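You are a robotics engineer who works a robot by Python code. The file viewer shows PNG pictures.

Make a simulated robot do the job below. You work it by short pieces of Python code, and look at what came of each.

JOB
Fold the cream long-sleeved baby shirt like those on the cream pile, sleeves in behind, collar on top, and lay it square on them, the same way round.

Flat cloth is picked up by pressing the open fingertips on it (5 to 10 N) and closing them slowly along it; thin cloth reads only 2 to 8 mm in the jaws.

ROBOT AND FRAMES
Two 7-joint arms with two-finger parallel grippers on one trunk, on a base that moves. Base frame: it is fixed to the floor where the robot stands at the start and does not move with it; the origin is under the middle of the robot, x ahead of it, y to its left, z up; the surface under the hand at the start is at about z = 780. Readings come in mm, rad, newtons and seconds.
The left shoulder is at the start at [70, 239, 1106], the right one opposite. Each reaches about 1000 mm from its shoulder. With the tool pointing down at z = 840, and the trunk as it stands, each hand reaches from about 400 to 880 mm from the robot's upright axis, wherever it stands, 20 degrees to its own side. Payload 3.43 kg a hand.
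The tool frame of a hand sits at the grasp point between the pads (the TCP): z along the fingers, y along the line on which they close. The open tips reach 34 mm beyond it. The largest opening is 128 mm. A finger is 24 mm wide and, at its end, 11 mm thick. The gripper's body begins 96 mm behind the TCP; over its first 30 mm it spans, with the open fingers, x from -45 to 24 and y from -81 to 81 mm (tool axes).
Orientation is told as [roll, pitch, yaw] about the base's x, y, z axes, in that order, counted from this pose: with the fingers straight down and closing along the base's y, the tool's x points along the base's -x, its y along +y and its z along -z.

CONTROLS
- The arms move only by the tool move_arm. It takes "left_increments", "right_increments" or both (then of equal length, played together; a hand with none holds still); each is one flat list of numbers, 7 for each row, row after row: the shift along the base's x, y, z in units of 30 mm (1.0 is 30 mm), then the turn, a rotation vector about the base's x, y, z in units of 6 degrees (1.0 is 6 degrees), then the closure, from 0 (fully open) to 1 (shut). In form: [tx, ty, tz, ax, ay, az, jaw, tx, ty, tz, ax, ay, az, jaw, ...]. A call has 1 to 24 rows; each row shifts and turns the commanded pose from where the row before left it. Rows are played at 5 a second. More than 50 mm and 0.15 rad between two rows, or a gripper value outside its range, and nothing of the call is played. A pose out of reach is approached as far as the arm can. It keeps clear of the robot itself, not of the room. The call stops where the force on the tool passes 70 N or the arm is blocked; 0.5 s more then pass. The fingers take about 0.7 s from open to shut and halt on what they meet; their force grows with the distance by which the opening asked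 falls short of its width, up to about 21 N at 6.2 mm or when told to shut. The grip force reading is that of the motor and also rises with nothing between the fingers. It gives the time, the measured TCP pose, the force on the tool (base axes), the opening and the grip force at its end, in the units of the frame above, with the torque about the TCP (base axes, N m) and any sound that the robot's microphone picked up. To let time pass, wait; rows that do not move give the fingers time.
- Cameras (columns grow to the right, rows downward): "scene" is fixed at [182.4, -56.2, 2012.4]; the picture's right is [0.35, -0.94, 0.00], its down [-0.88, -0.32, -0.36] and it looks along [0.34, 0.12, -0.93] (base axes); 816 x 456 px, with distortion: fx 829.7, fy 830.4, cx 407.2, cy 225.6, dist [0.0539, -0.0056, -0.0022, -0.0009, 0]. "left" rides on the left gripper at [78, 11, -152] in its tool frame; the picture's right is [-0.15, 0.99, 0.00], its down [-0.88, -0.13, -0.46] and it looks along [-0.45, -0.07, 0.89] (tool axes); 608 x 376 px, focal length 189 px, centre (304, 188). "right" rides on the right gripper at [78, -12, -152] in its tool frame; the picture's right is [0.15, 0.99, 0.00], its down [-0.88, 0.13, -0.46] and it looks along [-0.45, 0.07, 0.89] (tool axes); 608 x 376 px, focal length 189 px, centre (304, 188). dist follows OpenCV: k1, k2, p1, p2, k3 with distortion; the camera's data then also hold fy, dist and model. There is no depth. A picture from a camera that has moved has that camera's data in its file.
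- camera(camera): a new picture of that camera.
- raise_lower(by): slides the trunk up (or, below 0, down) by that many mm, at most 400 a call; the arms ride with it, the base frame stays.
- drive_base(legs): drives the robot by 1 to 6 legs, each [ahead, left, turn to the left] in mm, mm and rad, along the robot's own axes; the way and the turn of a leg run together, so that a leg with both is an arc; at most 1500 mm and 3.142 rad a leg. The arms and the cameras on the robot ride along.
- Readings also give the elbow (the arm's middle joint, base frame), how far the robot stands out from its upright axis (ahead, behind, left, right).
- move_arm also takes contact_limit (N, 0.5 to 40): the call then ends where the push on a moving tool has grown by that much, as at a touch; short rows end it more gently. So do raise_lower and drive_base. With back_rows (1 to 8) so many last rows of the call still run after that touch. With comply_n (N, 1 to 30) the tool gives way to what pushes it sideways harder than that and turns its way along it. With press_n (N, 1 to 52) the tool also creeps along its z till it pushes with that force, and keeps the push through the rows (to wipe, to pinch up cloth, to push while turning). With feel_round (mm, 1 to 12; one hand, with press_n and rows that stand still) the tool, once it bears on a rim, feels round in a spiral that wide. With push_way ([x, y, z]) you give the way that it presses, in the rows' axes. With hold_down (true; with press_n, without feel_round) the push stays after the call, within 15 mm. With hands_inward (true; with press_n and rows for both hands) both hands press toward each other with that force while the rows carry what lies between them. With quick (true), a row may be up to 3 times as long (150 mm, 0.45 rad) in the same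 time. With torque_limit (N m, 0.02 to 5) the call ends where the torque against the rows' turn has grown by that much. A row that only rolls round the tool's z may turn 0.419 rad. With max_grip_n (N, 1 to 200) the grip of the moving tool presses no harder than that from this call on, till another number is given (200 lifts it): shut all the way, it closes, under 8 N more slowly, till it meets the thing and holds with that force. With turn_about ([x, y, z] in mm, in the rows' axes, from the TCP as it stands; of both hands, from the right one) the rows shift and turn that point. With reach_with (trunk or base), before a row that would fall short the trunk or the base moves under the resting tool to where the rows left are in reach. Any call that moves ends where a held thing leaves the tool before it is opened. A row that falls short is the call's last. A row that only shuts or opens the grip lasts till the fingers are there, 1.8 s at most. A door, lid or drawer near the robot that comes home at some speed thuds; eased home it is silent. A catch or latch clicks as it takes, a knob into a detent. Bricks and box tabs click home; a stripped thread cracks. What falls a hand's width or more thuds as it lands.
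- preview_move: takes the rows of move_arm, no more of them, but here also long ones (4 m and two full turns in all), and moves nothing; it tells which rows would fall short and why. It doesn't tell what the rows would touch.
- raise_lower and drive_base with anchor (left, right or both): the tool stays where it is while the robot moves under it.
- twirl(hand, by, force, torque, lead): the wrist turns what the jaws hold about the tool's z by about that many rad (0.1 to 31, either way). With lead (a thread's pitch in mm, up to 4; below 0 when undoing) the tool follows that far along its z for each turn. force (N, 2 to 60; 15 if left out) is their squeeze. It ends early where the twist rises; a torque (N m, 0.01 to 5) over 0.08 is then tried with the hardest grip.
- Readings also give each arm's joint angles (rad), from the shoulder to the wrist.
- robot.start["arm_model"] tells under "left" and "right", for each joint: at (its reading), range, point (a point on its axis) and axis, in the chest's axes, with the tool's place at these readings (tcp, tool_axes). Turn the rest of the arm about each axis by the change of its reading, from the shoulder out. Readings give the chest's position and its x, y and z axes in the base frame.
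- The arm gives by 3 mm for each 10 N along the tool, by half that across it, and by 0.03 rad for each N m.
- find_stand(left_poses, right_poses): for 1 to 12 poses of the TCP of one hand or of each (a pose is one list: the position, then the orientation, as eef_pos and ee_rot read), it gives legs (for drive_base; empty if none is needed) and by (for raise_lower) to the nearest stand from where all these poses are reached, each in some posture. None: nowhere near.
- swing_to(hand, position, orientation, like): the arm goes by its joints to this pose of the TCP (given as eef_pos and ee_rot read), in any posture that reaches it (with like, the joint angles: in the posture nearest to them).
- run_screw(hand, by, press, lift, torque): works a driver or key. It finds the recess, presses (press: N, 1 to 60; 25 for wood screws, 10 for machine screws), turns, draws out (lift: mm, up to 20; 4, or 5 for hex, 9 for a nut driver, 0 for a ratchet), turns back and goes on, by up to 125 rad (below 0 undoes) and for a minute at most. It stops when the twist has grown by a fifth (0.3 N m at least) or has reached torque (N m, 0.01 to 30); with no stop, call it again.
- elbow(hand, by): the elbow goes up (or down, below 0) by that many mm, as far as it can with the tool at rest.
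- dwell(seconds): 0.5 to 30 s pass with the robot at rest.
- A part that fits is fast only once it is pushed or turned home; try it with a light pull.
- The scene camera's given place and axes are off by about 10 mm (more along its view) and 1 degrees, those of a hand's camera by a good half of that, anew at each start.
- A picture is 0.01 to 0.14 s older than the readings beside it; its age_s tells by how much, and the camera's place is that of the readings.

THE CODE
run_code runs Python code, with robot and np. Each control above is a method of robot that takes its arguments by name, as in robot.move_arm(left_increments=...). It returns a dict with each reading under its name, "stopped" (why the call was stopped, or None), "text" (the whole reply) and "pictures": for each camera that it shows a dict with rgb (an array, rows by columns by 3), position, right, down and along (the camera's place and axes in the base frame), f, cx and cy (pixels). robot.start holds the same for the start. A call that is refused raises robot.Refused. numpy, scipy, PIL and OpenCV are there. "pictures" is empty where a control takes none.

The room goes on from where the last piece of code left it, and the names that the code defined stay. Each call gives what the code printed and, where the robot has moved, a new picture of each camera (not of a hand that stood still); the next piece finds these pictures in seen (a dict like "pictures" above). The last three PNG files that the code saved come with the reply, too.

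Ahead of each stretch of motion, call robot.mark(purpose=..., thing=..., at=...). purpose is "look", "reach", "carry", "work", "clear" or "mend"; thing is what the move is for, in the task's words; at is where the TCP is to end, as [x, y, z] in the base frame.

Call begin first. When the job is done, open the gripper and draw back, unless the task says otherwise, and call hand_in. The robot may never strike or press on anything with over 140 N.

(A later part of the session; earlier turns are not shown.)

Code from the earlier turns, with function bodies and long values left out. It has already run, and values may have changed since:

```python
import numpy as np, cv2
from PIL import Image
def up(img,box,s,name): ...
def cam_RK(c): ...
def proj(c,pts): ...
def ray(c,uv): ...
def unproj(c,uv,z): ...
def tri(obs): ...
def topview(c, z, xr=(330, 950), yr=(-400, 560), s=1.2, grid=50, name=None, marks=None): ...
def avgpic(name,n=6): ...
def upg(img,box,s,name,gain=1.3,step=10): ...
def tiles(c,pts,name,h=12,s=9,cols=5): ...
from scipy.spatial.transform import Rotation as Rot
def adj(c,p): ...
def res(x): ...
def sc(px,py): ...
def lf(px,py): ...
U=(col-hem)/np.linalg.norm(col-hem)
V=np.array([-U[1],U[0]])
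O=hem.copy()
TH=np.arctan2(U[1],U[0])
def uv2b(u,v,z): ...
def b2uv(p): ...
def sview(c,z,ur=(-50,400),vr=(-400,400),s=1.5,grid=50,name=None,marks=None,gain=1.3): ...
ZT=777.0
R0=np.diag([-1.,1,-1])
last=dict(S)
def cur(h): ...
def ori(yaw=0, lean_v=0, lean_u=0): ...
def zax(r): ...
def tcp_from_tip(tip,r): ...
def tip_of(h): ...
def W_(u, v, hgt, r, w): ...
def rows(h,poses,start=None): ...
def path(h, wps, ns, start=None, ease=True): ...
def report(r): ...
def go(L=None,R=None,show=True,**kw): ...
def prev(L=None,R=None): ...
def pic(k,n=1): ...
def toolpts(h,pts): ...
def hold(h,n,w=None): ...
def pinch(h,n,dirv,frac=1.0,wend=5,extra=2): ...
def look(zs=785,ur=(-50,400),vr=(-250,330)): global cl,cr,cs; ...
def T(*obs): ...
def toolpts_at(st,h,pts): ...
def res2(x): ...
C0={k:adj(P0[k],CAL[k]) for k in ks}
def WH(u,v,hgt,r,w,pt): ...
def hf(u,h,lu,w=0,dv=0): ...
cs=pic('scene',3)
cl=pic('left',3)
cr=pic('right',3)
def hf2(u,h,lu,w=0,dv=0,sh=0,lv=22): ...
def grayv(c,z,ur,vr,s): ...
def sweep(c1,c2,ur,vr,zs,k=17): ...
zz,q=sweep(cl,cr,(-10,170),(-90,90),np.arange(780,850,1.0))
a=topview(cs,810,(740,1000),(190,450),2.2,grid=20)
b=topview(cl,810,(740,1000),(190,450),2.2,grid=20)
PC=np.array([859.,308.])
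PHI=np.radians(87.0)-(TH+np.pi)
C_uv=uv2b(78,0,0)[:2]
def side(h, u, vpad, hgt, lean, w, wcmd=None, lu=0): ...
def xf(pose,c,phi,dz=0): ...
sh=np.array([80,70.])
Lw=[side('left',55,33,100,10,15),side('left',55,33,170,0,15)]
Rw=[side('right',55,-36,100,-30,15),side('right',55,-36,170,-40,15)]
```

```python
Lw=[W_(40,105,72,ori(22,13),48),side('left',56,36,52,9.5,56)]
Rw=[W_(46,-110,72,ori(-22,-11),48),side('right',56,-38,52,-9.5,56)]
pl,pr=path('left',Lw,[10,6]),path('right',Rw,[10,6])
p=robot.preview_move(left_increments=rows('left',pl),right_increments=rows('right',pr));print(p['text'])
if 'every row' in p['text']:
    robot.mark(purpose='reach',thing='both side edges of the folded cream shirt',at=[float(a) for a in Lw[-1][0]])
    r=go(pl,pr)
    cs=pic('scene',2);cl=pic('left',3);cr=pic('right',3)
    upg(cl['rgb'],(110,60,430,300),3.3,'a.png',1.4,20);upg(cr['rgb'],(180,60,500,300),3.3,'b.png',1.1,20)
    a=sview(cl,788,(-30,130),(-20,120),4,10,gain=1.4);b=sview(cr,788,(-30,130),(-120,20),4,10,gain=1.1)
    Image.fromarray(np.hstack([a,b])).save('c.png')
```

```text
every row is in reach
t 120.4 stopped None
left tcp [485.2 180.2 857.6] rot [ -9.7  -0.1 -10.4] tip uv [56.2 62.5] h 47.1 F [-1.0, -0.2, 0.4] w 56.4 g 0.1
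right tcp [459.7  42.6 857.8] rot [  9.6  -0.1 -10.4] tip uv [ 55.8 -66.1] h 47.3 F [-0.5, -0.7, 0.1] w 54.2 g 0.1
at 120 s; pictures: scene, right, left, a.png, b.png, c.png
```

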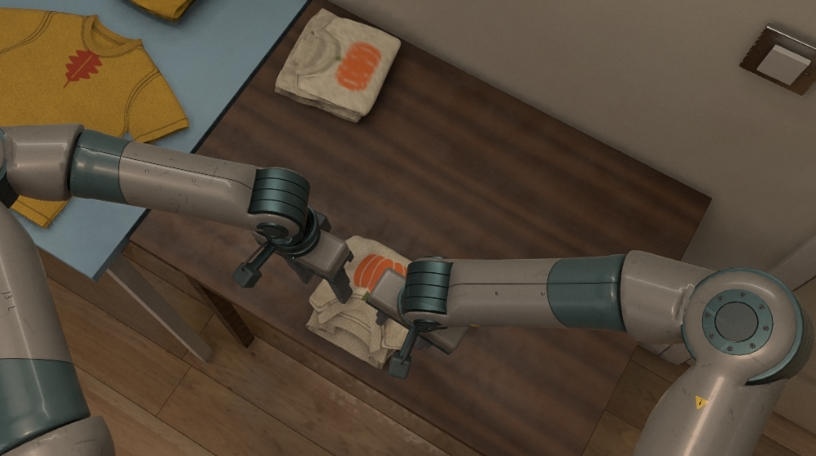

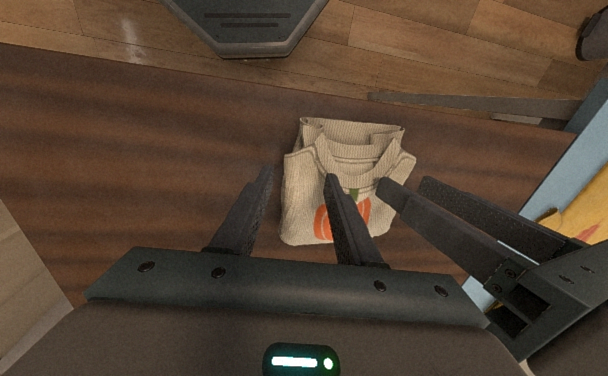

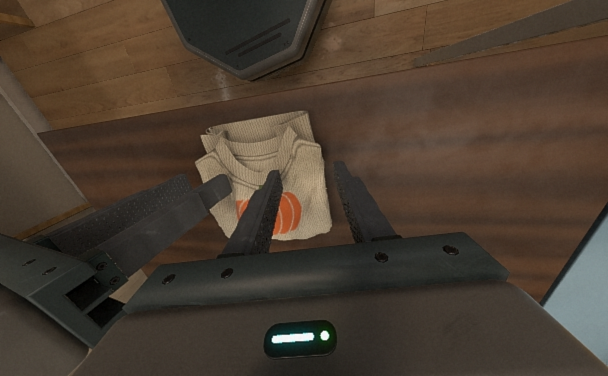

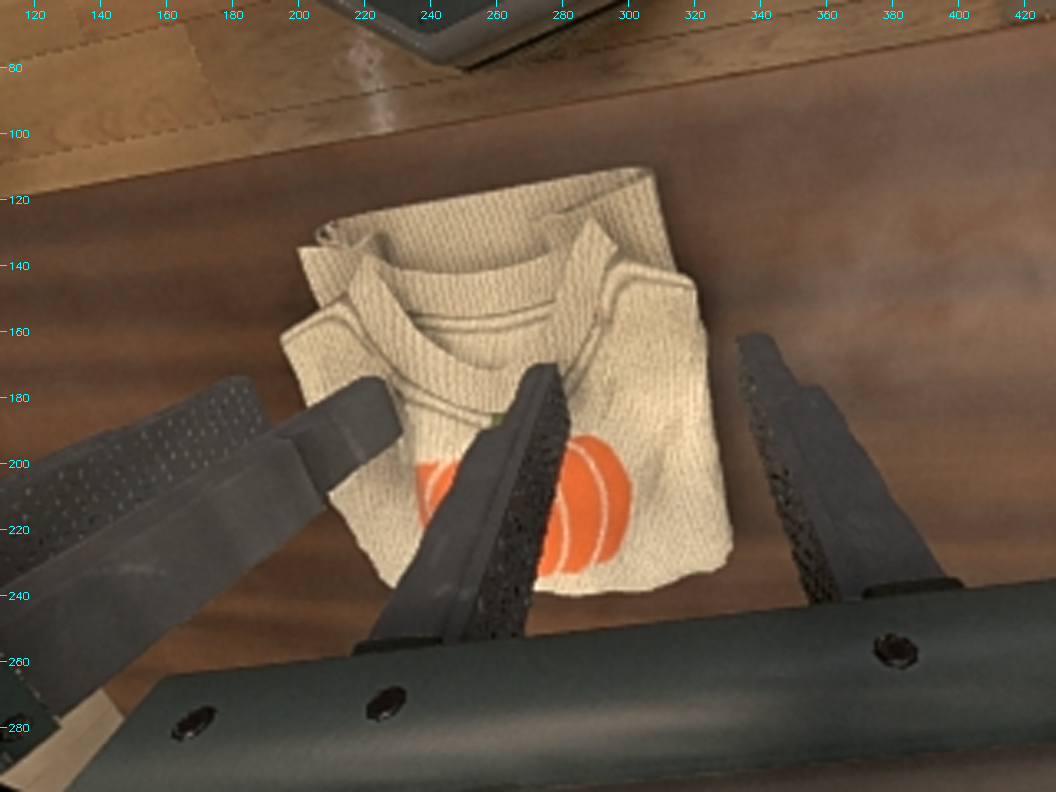

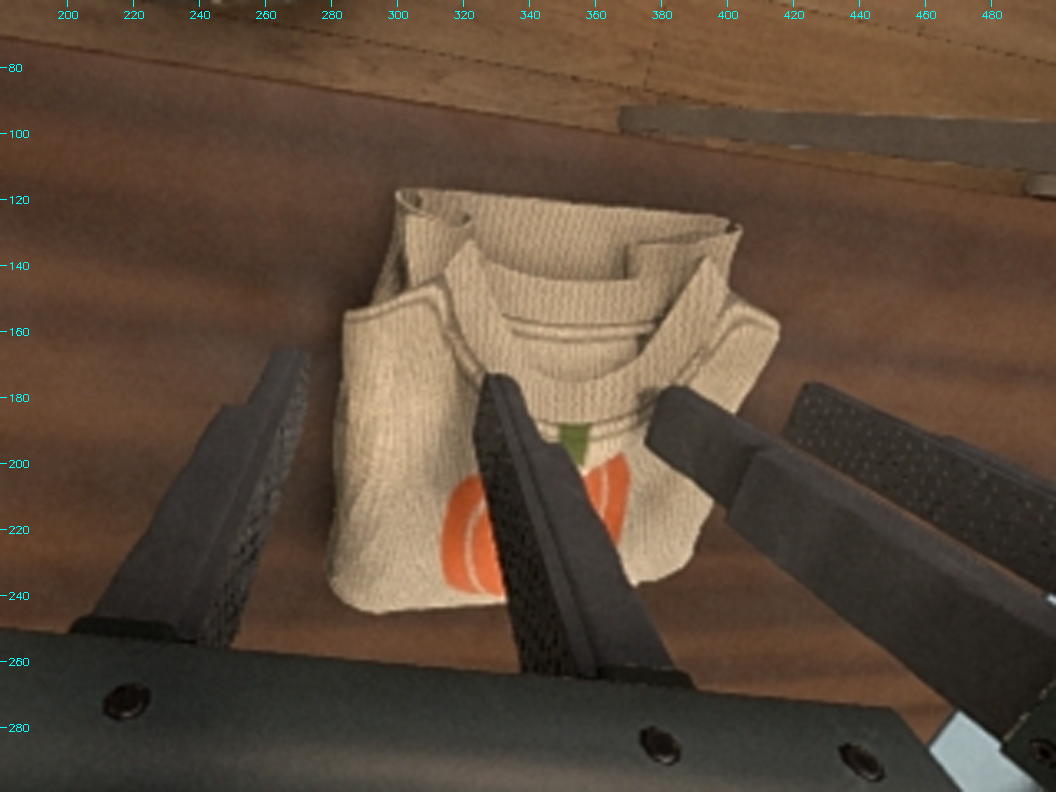

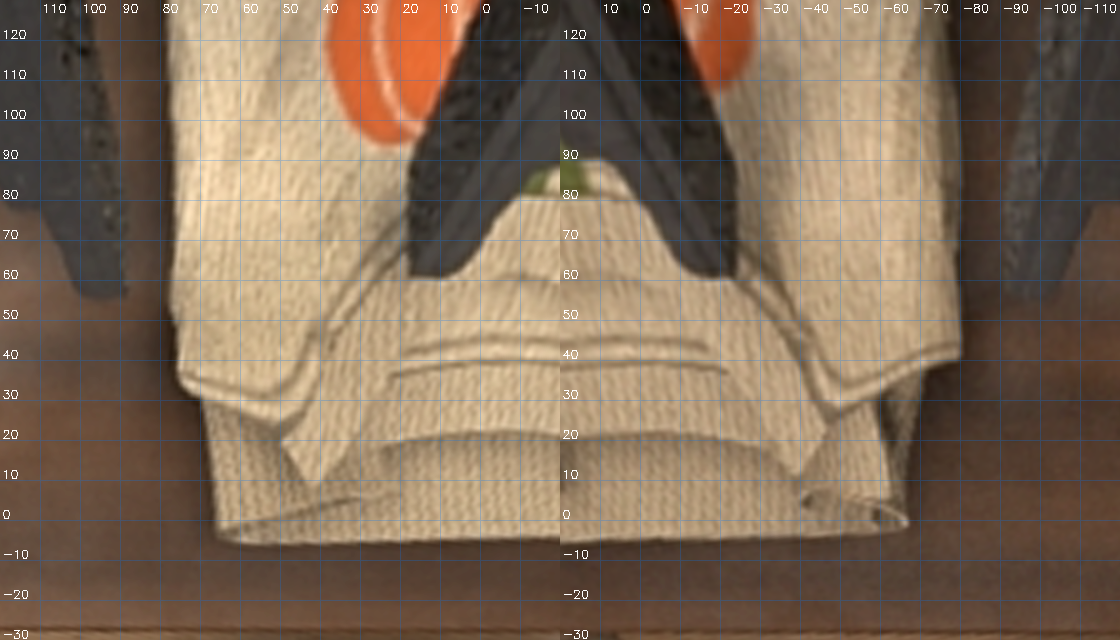

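```python
Lp=side('left',58,34,19,9,56);Rp=side('right',58,-37,19,-9,56)
robot.mark(purpose='reach',thing='both side edges of the folded cream shirt',at=[float(a) for a in Lp[0]])
r=go(path('left',[Lp],[6]),path('right',[Rp],[6]))
r=go(hold('left',7),hold('right',7),press_n=7)
def fingers(h):
    w=last[h+'_gripper_width'];s=1 if h=='left' else -1
    for n,y in (('inner pad',-s*w/2),('outer pad',s*w/2),('outer corner',s*(w/2+11))):
        p=toolpts(h,[(0,y,34)])[0];print(h,n,np.round(b2uv(p),1),'h',round(p[2]-ZT,1))
fingers('left');fingers('right')
print(last['left_torque'],last['right_torque'])
cs=pic('scene',2);cl=pic('left',3);cr=pic('right',3)
upg(cl['rgb'],(110,60,430,300),3.3,'a.png',1.4,20);upg(cr['rgb'],(180,60,500,300),3.3,'b.png',1.1,20);
```

```text
t 122.0 stopped None
left tcp [487.1 179.  825.7] rot [ -9.   -0.2 -10.4] tip uv [58.3 62. ] h 15.1 F [-0.7, -0.2, 0.8] w 56.7 g 0.1
right tcp [462.4  43.9 825.5] rot [  8.9   0.1 -10.5] tip uv [ 58.1 -64.7] h 14.9 F [-0.2, -0.2, 0.7] w 54.2 g 0.1
t 124.0 stopped None
left tcp [486.3 178.4 819.8] rot [ -9.1  -0.2 -10.4] tip uv [57.6 61.2] h 9.2 F [-0.5, 0.1, 3.5] w 56.4 g 0.1
right tcp [462.9  45.  819.6] rot [  8.9   0.  -10.5] tip uv [ 58.4 -63.6] h 9.0 F [-0.8, -1.7, 4.8] w 54.6 g 0.5
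left inner pad [57.5 33.4] h 13.7
left outer pad [57.7 89.1] h 4.8
left outer corner [57.7 99.9] h 3.0
right inner pad [ 58.5 -36.6] h 13.2
right outer pad [ 58.4 -90.5] h 4.8
right outer corner [  58.3 -101.4] h 3.1
[0.03, -0.1, 0.05] [-0.02, -0.14, -0.01]
at 128 s; pictures: scene, right, left, a.png, b.png
```

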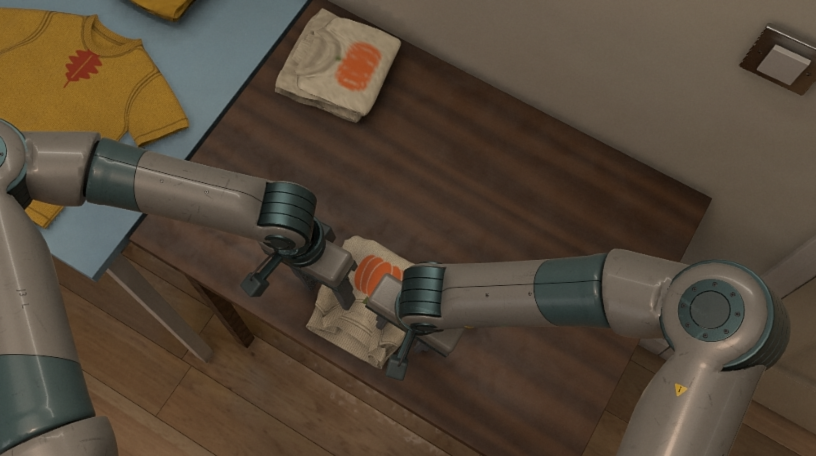

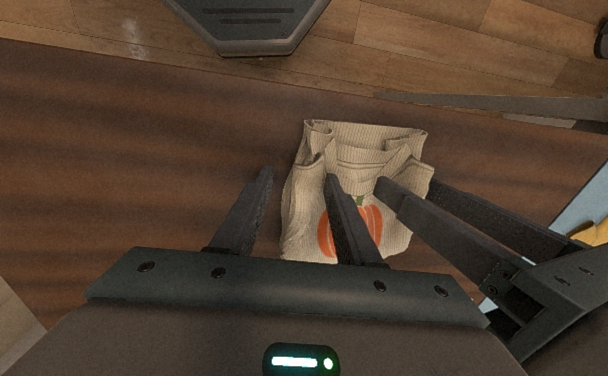

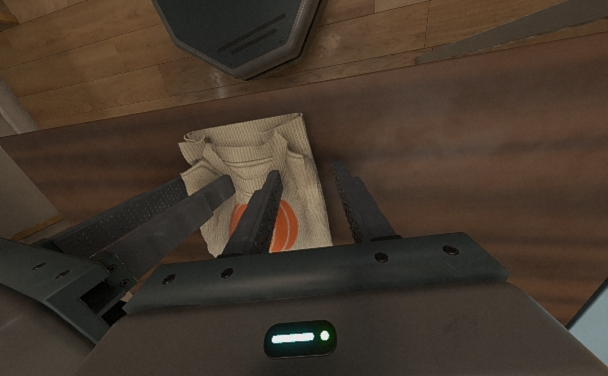

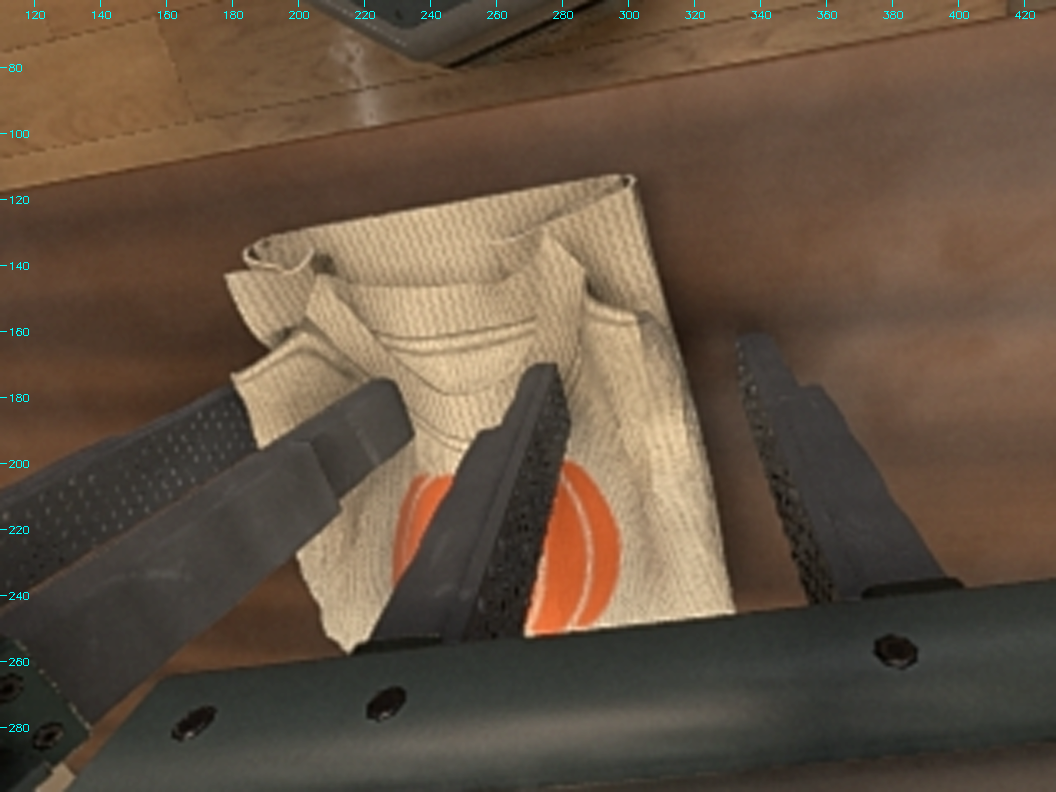

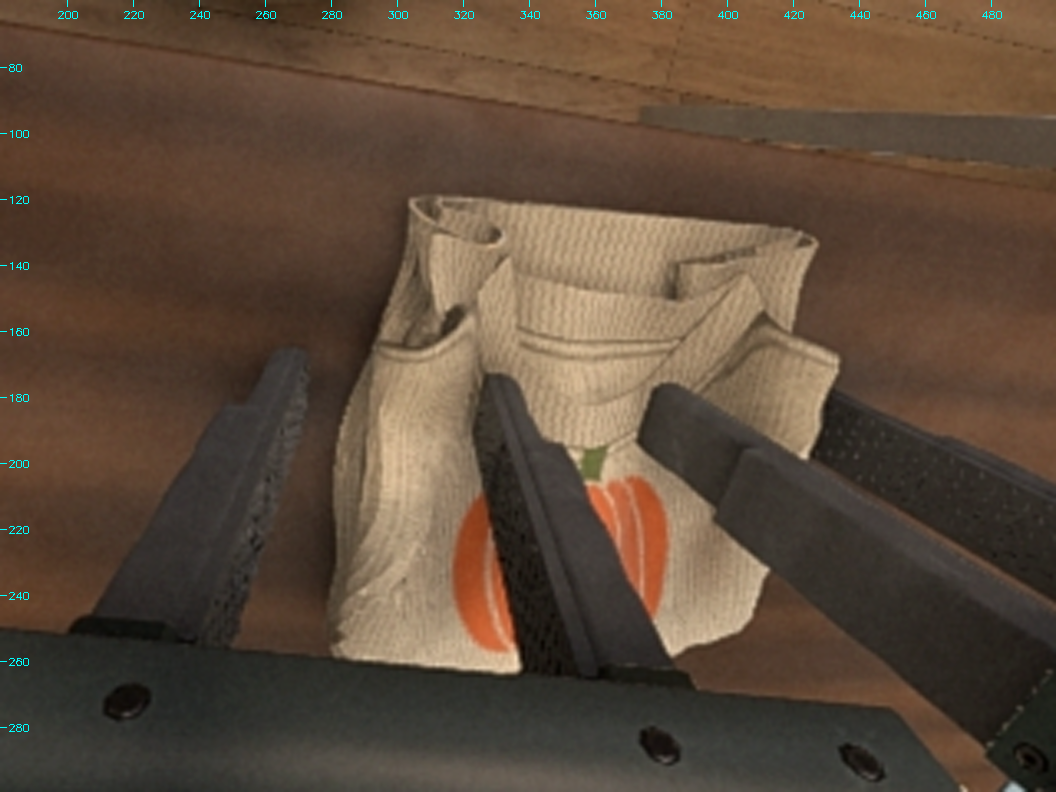

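```python
def padpos(h):
    w=last[h+'_gripper_width'];s=1 if h=='left' else -1
    p=toolpts(h,[(0,-s*w/2,34)])[0];return (*b2uv(p),p[2]-ZT)
Lw=[];Rw=[]
pl_,pr_=padpos('left'),padpos('right')
for wc in (50,45,40,35,30,25,20,15,8,0,0,0):
    w=max(wc,15);th=np.degrees(np.arcsin(9.3/(w+11)))
    Lw.append(side('left',pl_[0],pl_[1],pl_[2],th,w,wc));Rw.append(side('right',pr_[0],pr_[1],pr_[2],-th,w,wc))
robot.mark(purpose='reach',thing='grip both side edges of the folded cream shirt',at=[float(a) for a in Lw[-1][0]])
r=go(Lw,Rw,press_n=6)
fingers('left');fingers('right')
cs=pic('scene',2);cl=pic('left',3);cr=pic('right',3)
upg(cl['rgb'],(110,60,430,300),3.3,'a.png',1.4,20);upg(cr['rgb'],(180,60,500,300),3.3,'b.png',1.1,20);upg(cs['rgb'],(290,215,460,375),6,'c.png',1.4,10);
```

```text
t 131.8 stopped None
left tcp [483.6 164.  820.3] rot [-21.    0.  -10.3] tip uv [57.4 39.8] h 11.6 F [-2.1, 0.4, 6.4] w 9.0 g 21.4
right tcp [465.1  57.7 818.5] rot [ 21.   -0.2 -10.2] tip uv [ 58.4 -43.8] h 9.8 F [-0.8, -1.8, 5.7] w 8.7 g 21.1
left inner pad [57.4 35.6] h 13.2
left outer pad [57.4 44. ] h 9.9
left outer corner [57.4 54.3] h 6.0
right inner pad [ 58.4 -39.7] h 11.3
right outer pad [ 58.4 -47.8] h 8.2
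right outer corner [ 58.4 -58.1] h 4.3
at 136 s; pictures: scene, right, left, a.png, b.png, c.png
```

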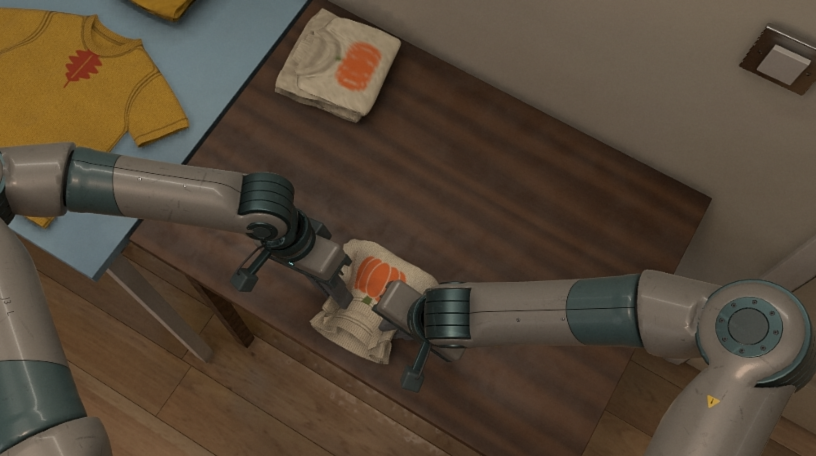

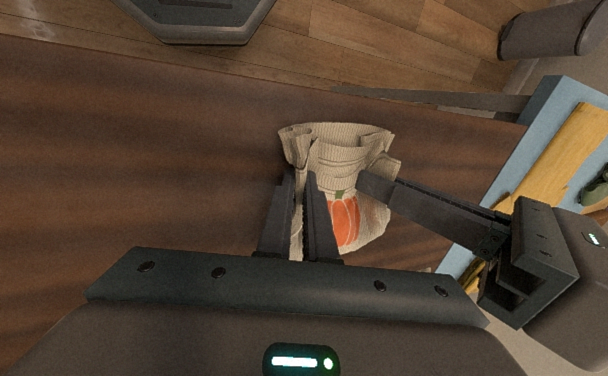

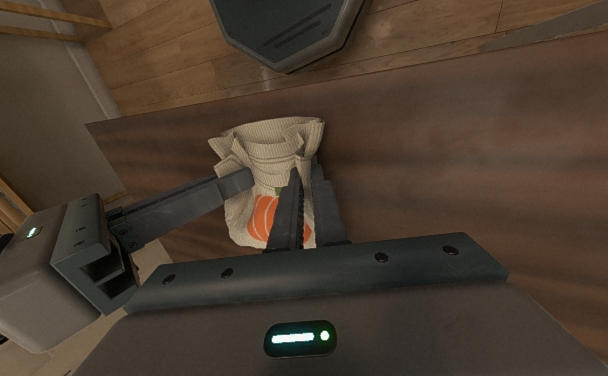

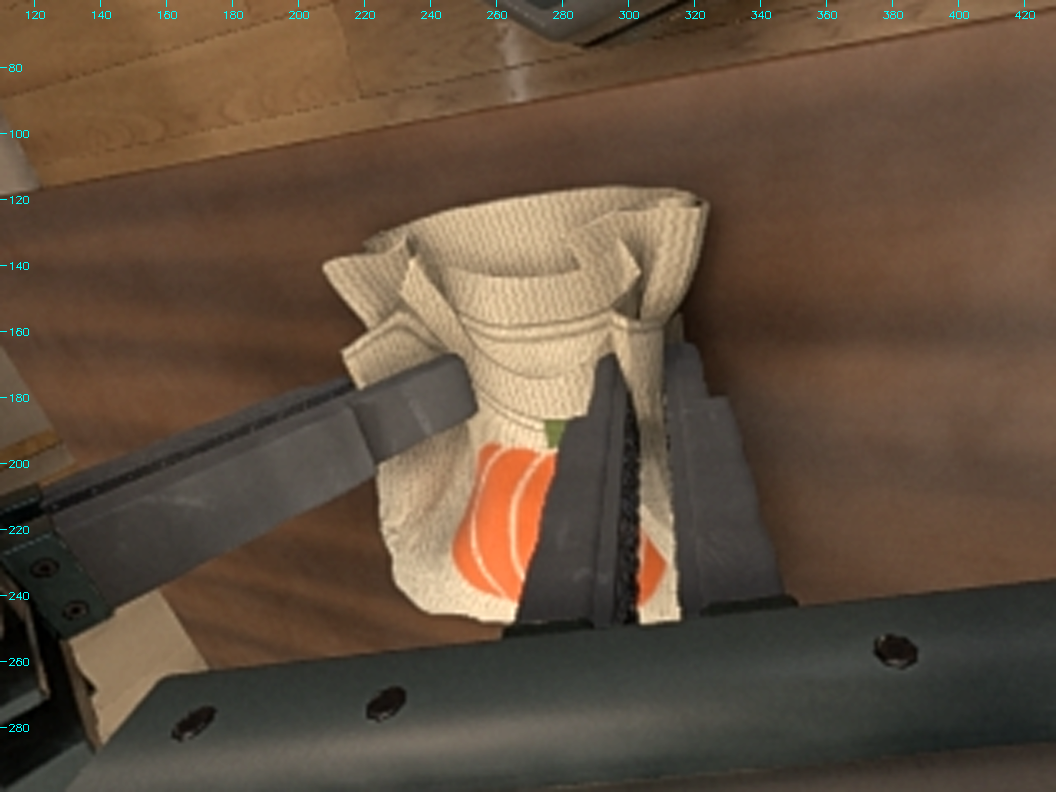

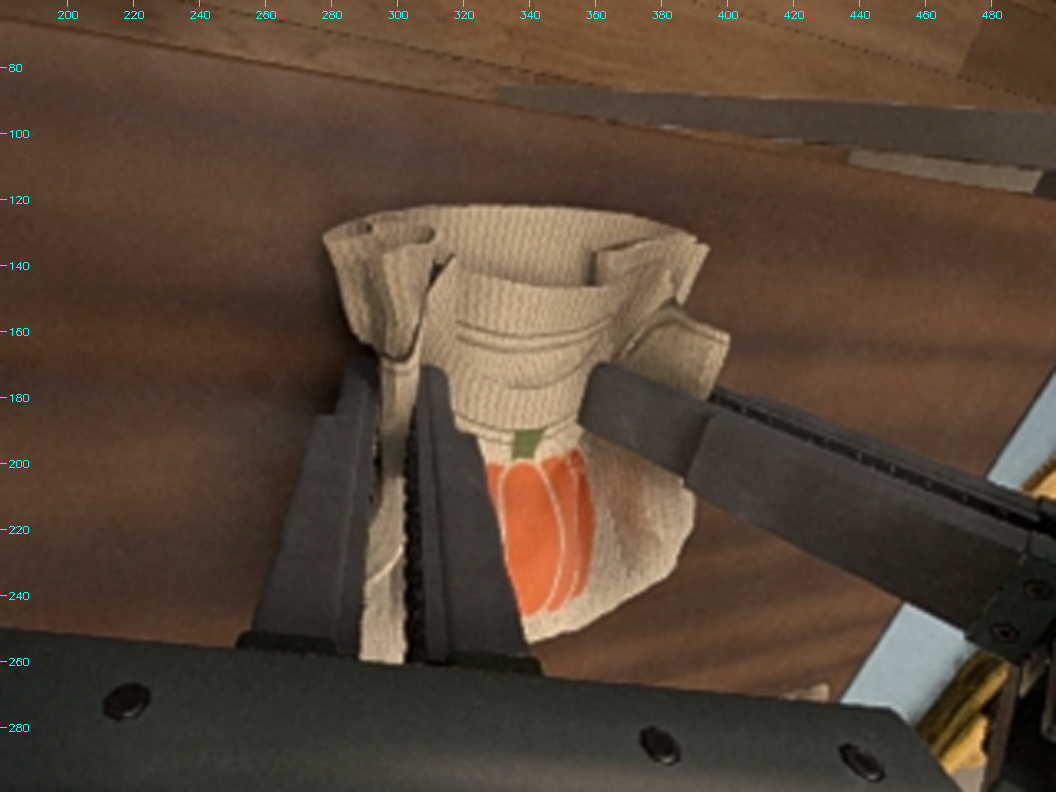

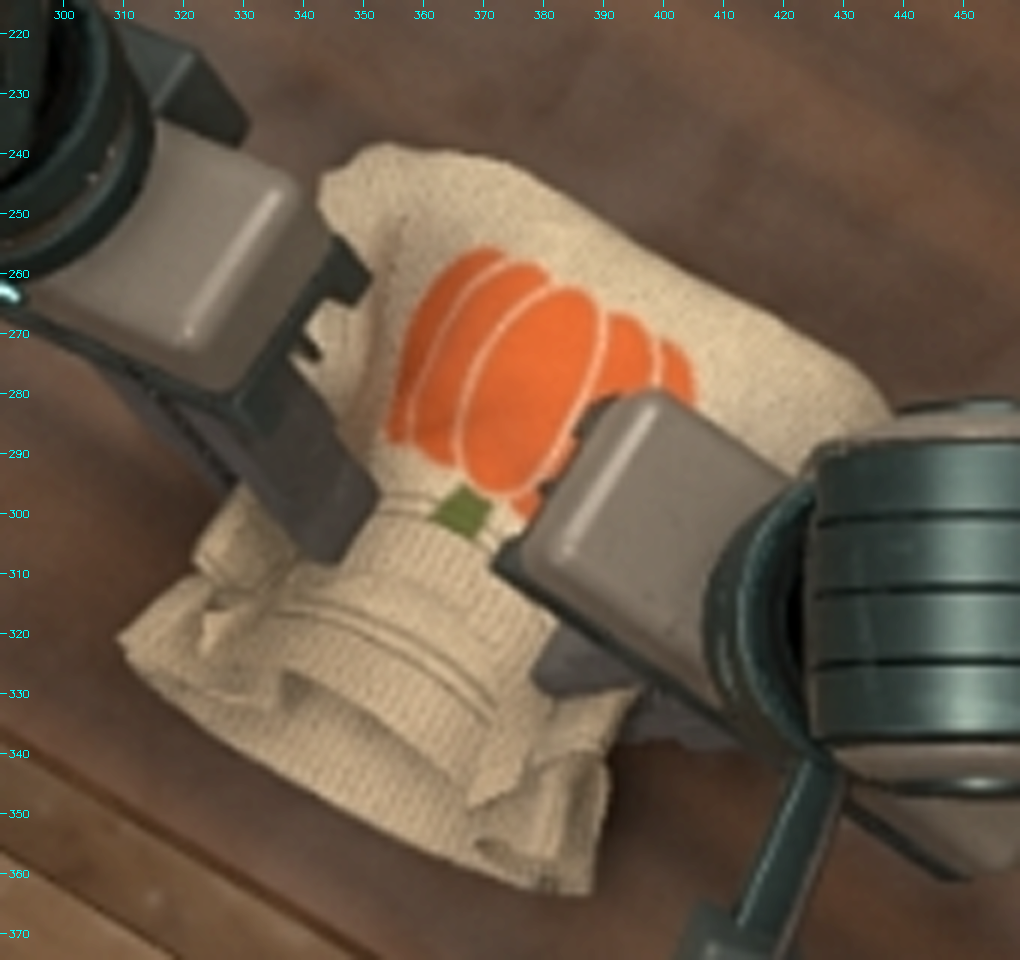

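```python
def SL(hgt,lean,lu=0,u=57.5): return side('left',u,35.6,hgt,lean,9,0,lu)
def SR(hgt,lean,lu=0,u=58.4): return side('right',u,-39.7,hgt,lean,9,0,lu)
Lw=[SL(40,20),SL(105,14)];Rw=[SR(39,-23),SR(105,-30)]
robot.mark(purpose='carry',thing='folded cream shirt to the cream pile',at=[float(a) for a in xf(SL(60,-10),PC,PHI)[0]])
r=go(path('left',Lw,[4,5]),path('right',Rw,[4,5]))
cs=pic('scene',2);cl=pic('left',3);cr=pic('right',3)
upg(cl['rgb'],(110,60,430,300),3.3,'a.png',1.4,20);upg(cr['rgb'],(180,60,500,300),3.3,'b.png',1.1,20);upg(cs['rgb'],(270,190,450,360),5.5,'c.png',1.4,10);
```

```text
t 139.7 stopped None
left tcp [483.6 160.9 911.6] rot [-13.9  -0.1 -10.4] tip uv [58.  40.7] h 101.6 F [-1.0, -1.2, -0.5] w 8.7 g 20.9
right tcp [464.7  53.1 907.7] rot [ 30.    0.4 -10.2] tip uv [ 58.5 -43.5] h 101.3 F [-0.9, -0.9, 0.5] w 8.4 g 20.8
at 140 s; pictures: scene, right, left, a.png, b.png, c.png
```

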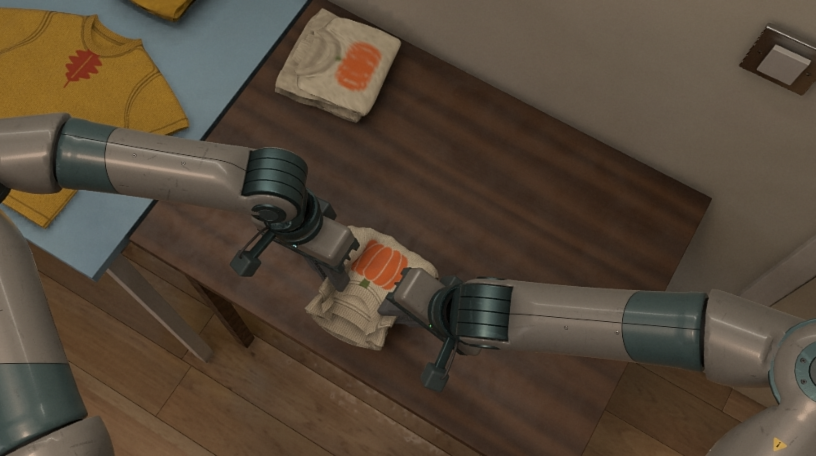

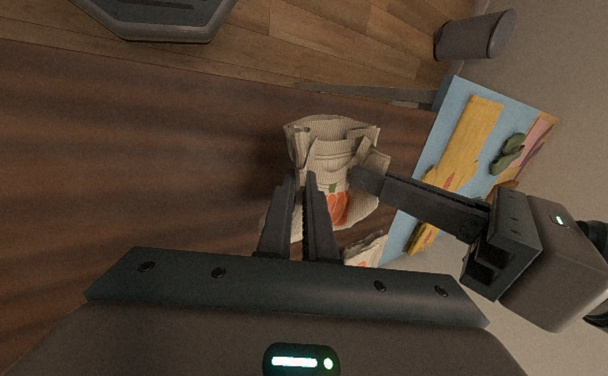

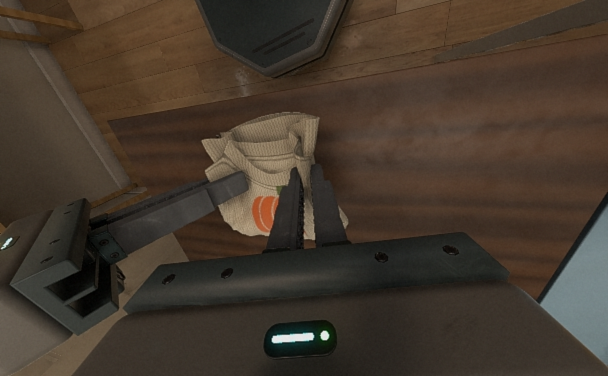

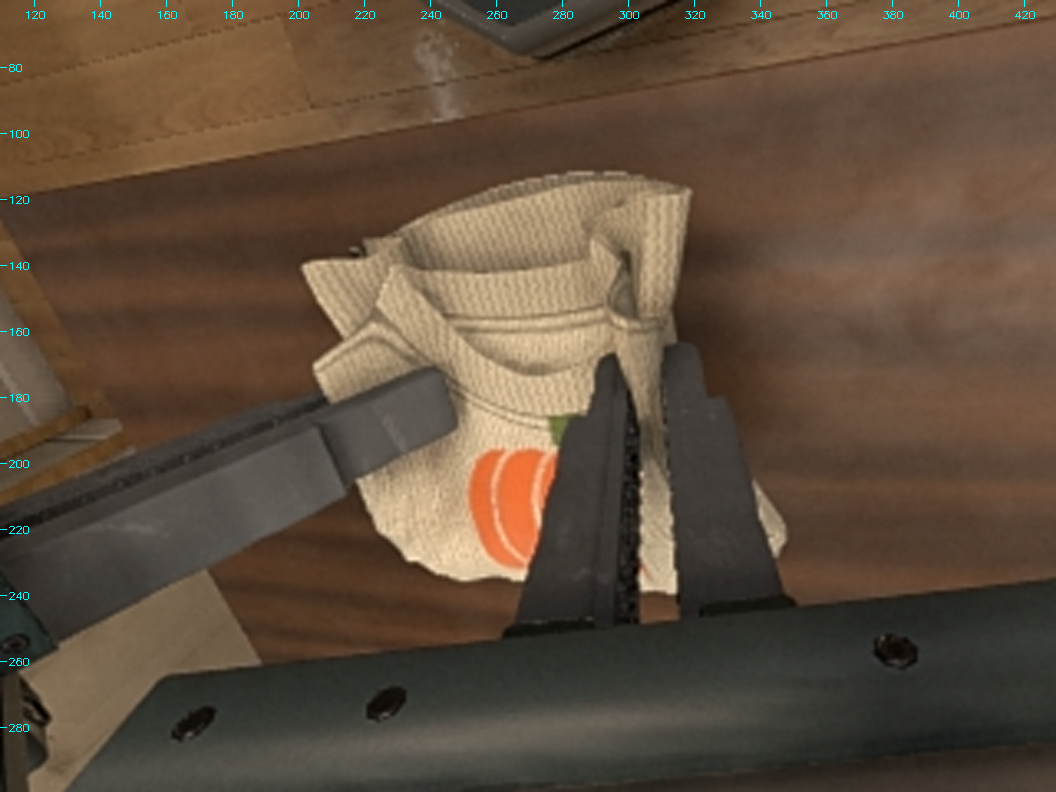

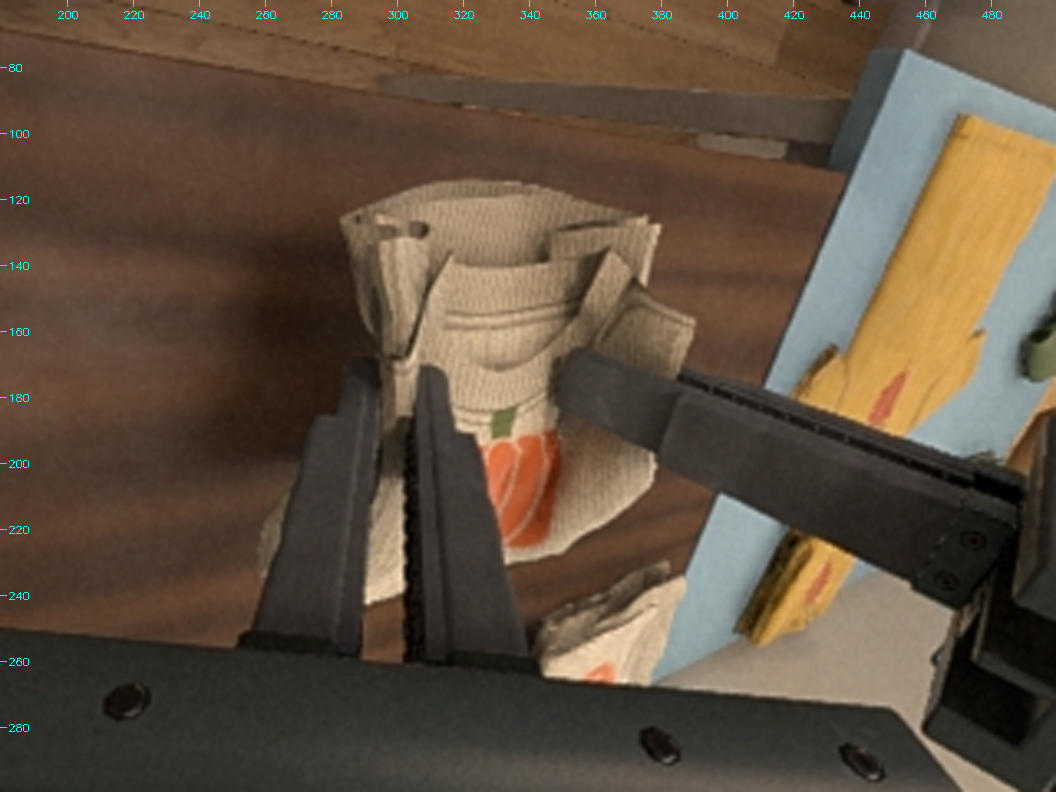

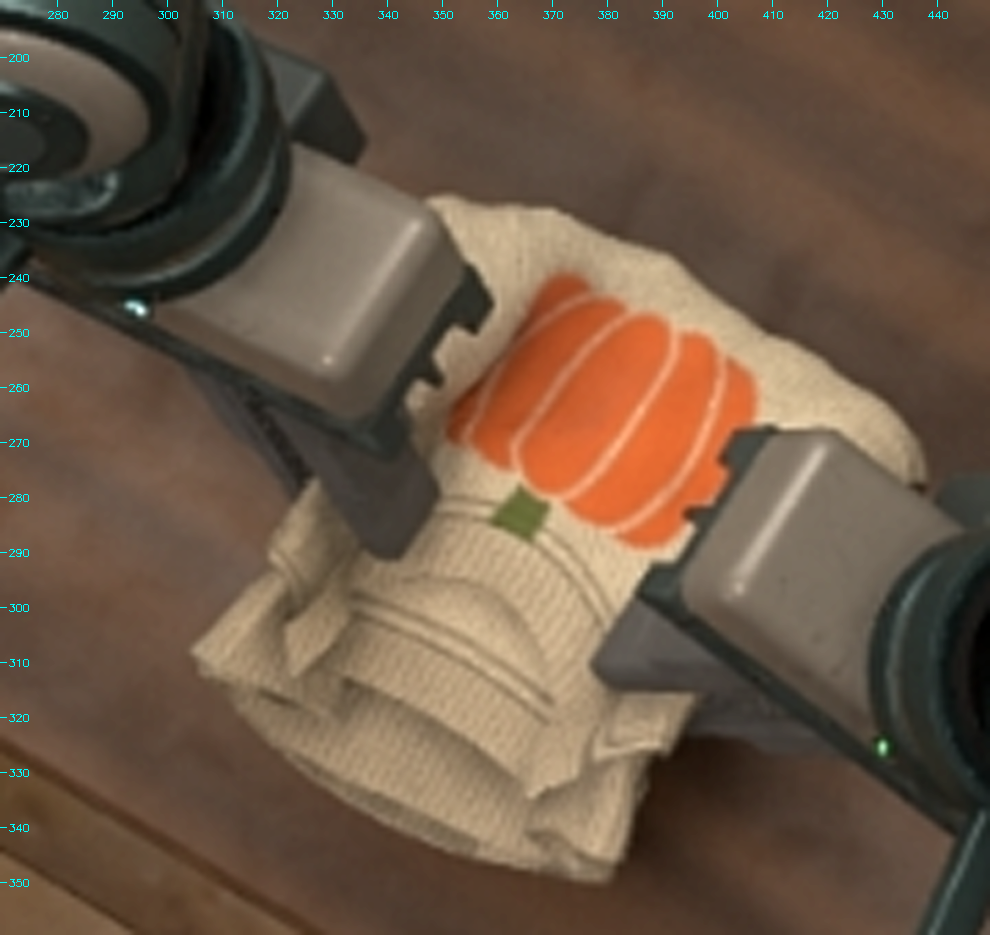

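```python
print('stem');T((cs,(364,283)),(cr,(332,187)))
print('hem L corner');T((cs,(304.5,308)),(cl,(319,117)),(cr,(379,127)))
print('hem R raised');T((cl,(201,139)),(cs,(380.5,348.5)))
print('pumpkin R far');T((cs,(406,258)),(cl,(262,228)))
print('pumpkin L far');T((cs,(372,239)),(cr,(345,222)))
print('fold L corner');T((cs,(349,225)),(cl,(348,222)),(cr,(378,204)))
print('fold R corner');T((cs,(437,275)),(cr,(258,230)))
print('hem mid');T((cs,(340,337)),(cl,(270,116)),(cr,(328,114)))
r=robot.drive_base(legs=[[80,70,0]]);last.update(r);report(r);print(r['text'])
```

```text
stem
uv [76.1  7.2] h 98.4 err [0.8 0.8]
hem L corner
uv [ 1.4 59.6] h 99.5 err [1.2 0.6 0.7]
hem R raised
uv [  6.  -64.8] h 113.3 err [0.5 0.5]
pumpkin R far
uv [133.8 -29. ] h 106.7 err [4.2 4.2]
pumpkin L far
uv [132.   32.3] h 110.5 err [4.9 4.9]
fold L corner
uv [117.6  78.9] h 114.0 err [21.2  7.7 15. ]
fold R corner
uv [153.4 -70.6] h 55.3 err [0.6 0.6]
hem mid
uv [-4.  -0.2] h 73.6 err [1.6 0.9 2. ]
t 141.8 stopped None
left tcp [564.5 230.2 911.6] rot [-13.7  -0.1 -10.4] tip uv [125.2 123.6] h 101.6 F [-1.2, -1.4, -0.2] w 8.7 g 20.9
right tcp [545.2 122.9 907.6] rot [ 30.    0.3 -10.3] tip uv [125.3  39.6] h 101.2 F [-0.8, -0.8, 0.4] w 8.4 g 20.8
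clock: 141.8
left_eef_pos: [564.5, 230.2, 911.6]
left_ee_rot: [-0.239, -0.002, -0.182]
left_wrist_force: [-1.2, -1.4, -0.2]
left_torque: [0.18, -0.19, 0.08]
left_gripper_width: 8.7
left_grip_force: 20.9
left_joint angles: [1.883, 0.813, -1.841, 2.173, 1.826, -1.201, 1.11]
left_elbow: [456.0, 599.0, 1190.0]
right_eef_pos: [545.2, 122.9, 907.6]
right_ee_rot: [0.524, 0.005, -0.18]
right_wrist_force: [-0.8, -0.8, 0.4]
right_torque: [0.06, -0.11, -0.04]
right_gripper_width: 8.4
right_grip_force: 20.8
right_joint angles: [1.974, 0.389, -1.997, 2.211, -1.665, 0.656, -1.093]
right_elbow: [530.0, -304.0, 1248.0]
trunk travel left (down, up): [-581.0, 359.0]
robot x, y, heading: [82.6, 71.2, -0.002]
stands out: [540.0, 300.0, 610.0, 450.0]
chest position: [84.9, 71.4, 1100.4]
chest axes: [[1.0, -0.0014, -0.004], [0.0014, 1.0, -0.0007], [0.004, 0.0007, 1.0]]
at 142 s; pictures: scene, right, left
```

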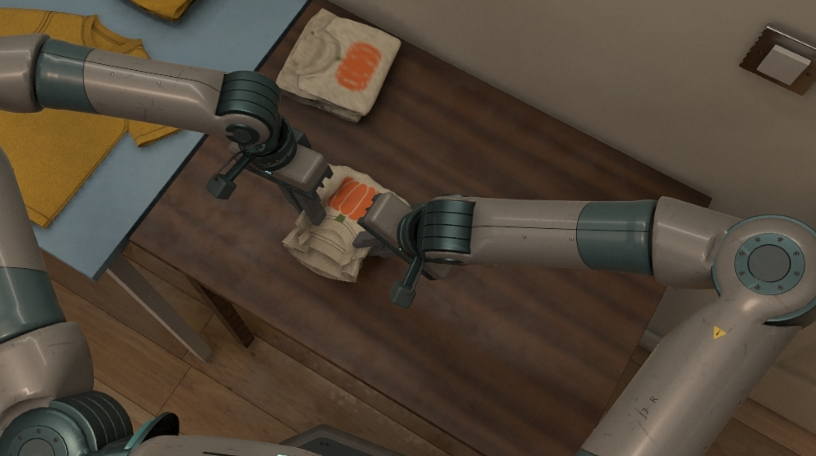

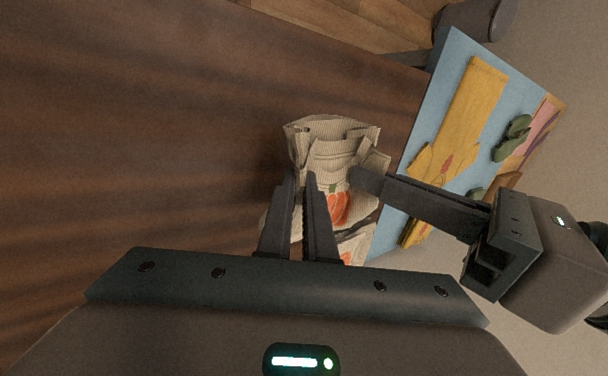

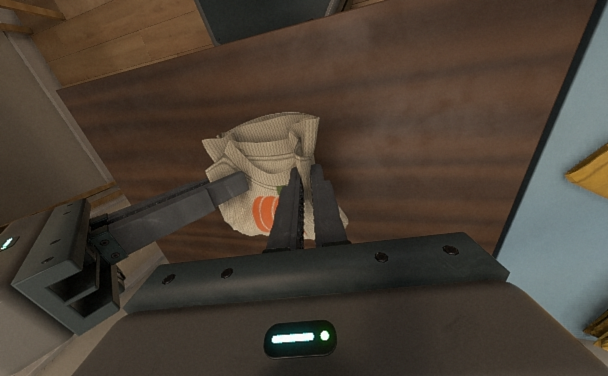

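```python
mid=(tip_of('left')+tip_of('right'))[:2]/2
mid0=(uv2b(57.5,35.6+4.4,0)+uv2b(58.4,-39.7-3.9,0))[:2]/2
c0=C_uv+(mid-mid0);c1=PC+np.array([0,-8.])
n=22;pl=[];pr=[]
for i in range(1,n+1):
    t=i/n;s=0.3*t+0.7*(3*t*t-2*t**3);hh=103+29*min(1,t*2.5)
    c=c0+(c1-c0)*s
    pl.append(xf(SL(hh,14-26*s),c,PHI*s));pr.append(xf(SR(hh,-30-22*s),c,PHI*s))
p=robot.preview_move(left_increments=rows('left',pl),right_increments=rows('right',pr));print(p['text'])
if 'every row' in p['text']:
    robot.mark(purpose='carry',thing='folded cream shirt to the cream pile',at=[float(a) for a in xf(SL(52,-12),PC,PHI)[0]])
    r=go(pl,pr);print(r['text'])
    cs=pic('scene',2);cl=pic('left',3);cr=pic('right',3)
    upg(cl['rgb'],(110,40,430,300),3.3,'a.png',1.4,20);upg(cr['rgb'],(160,40,480,300),3.3,'b.png',1.1,20);upg(cs['rgb'],(240,0,440,150),5.5,'c.png',1.4,10);
```

```text
every row is in reach
t 147.3 stopped None
left tcp [892.6 319.3 942.3] rot [ 12.3  -0.2 -92.9] tip uv [439.2 278.9] h 132.1 F [-0.2, -0.2, -0.6] w 8.7 g 20.9
right tcp [790.2 323.  925.4] rot [ 52.2  -0.2 -92.8] tip uv [357.2 266.8] h 127.6 F [-0.8, -1.0, 1.7] w 8.4 g 21.6
clock: 147.3
left_eef_pos: [892.6, 319.3, 942.3]
left_ee_rot: [0.215, -0.004, -1.621]
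left_wrist_force: [-0.2, -0.2, -0.6]
left_torque: [0.04, 0.12, 0.05]
left_gripper_width: 8.7
left_grip_force: 20.9
left_joint angles: [1.761, 0.485, -1.742, 1.087, 1.644, -1.388, -1.023]
left_elbow: [539.0, 481.0, 1170.0]
right_eef_pos: [790.2, 323.0, 925.4]
right_ee_rot: [0.911, -0.004, -1.62]
right_wrist_force: [-0.8, -1.0, 1.7]
right_torque: [0.11, 0.12, 0.28]
right_gripper_width: 8.4
right_grip_force: 21.6
right_joint angles: [1.752, -0.358, -1.899, 1.192, -2.201, 1.358, 0.206]
right_elbow: [536.0, 10.0, 1161.0]
left joints allow a turn about the tool's z of: [1.92, -4.014]
right joints allow a turn about the tool's z of: [3.142, -0.873]
trunk travel left (down, up): [-581.0, 359.0]
robot x, y, heading: [82.6, 71.2, -0.002]
stands out: [860.0, 300.0, 490.0, 320.0]
chest position: [86.0, 72.6, 1100.4]
chest axes: [[1.0, -0.0014, -0.005], [0.0014, 1.0, -0.0019], [0.005, 0.0018, 1.0]]
at 152 s; pictures: scene, right, left, a.png, b.png, c.png
```

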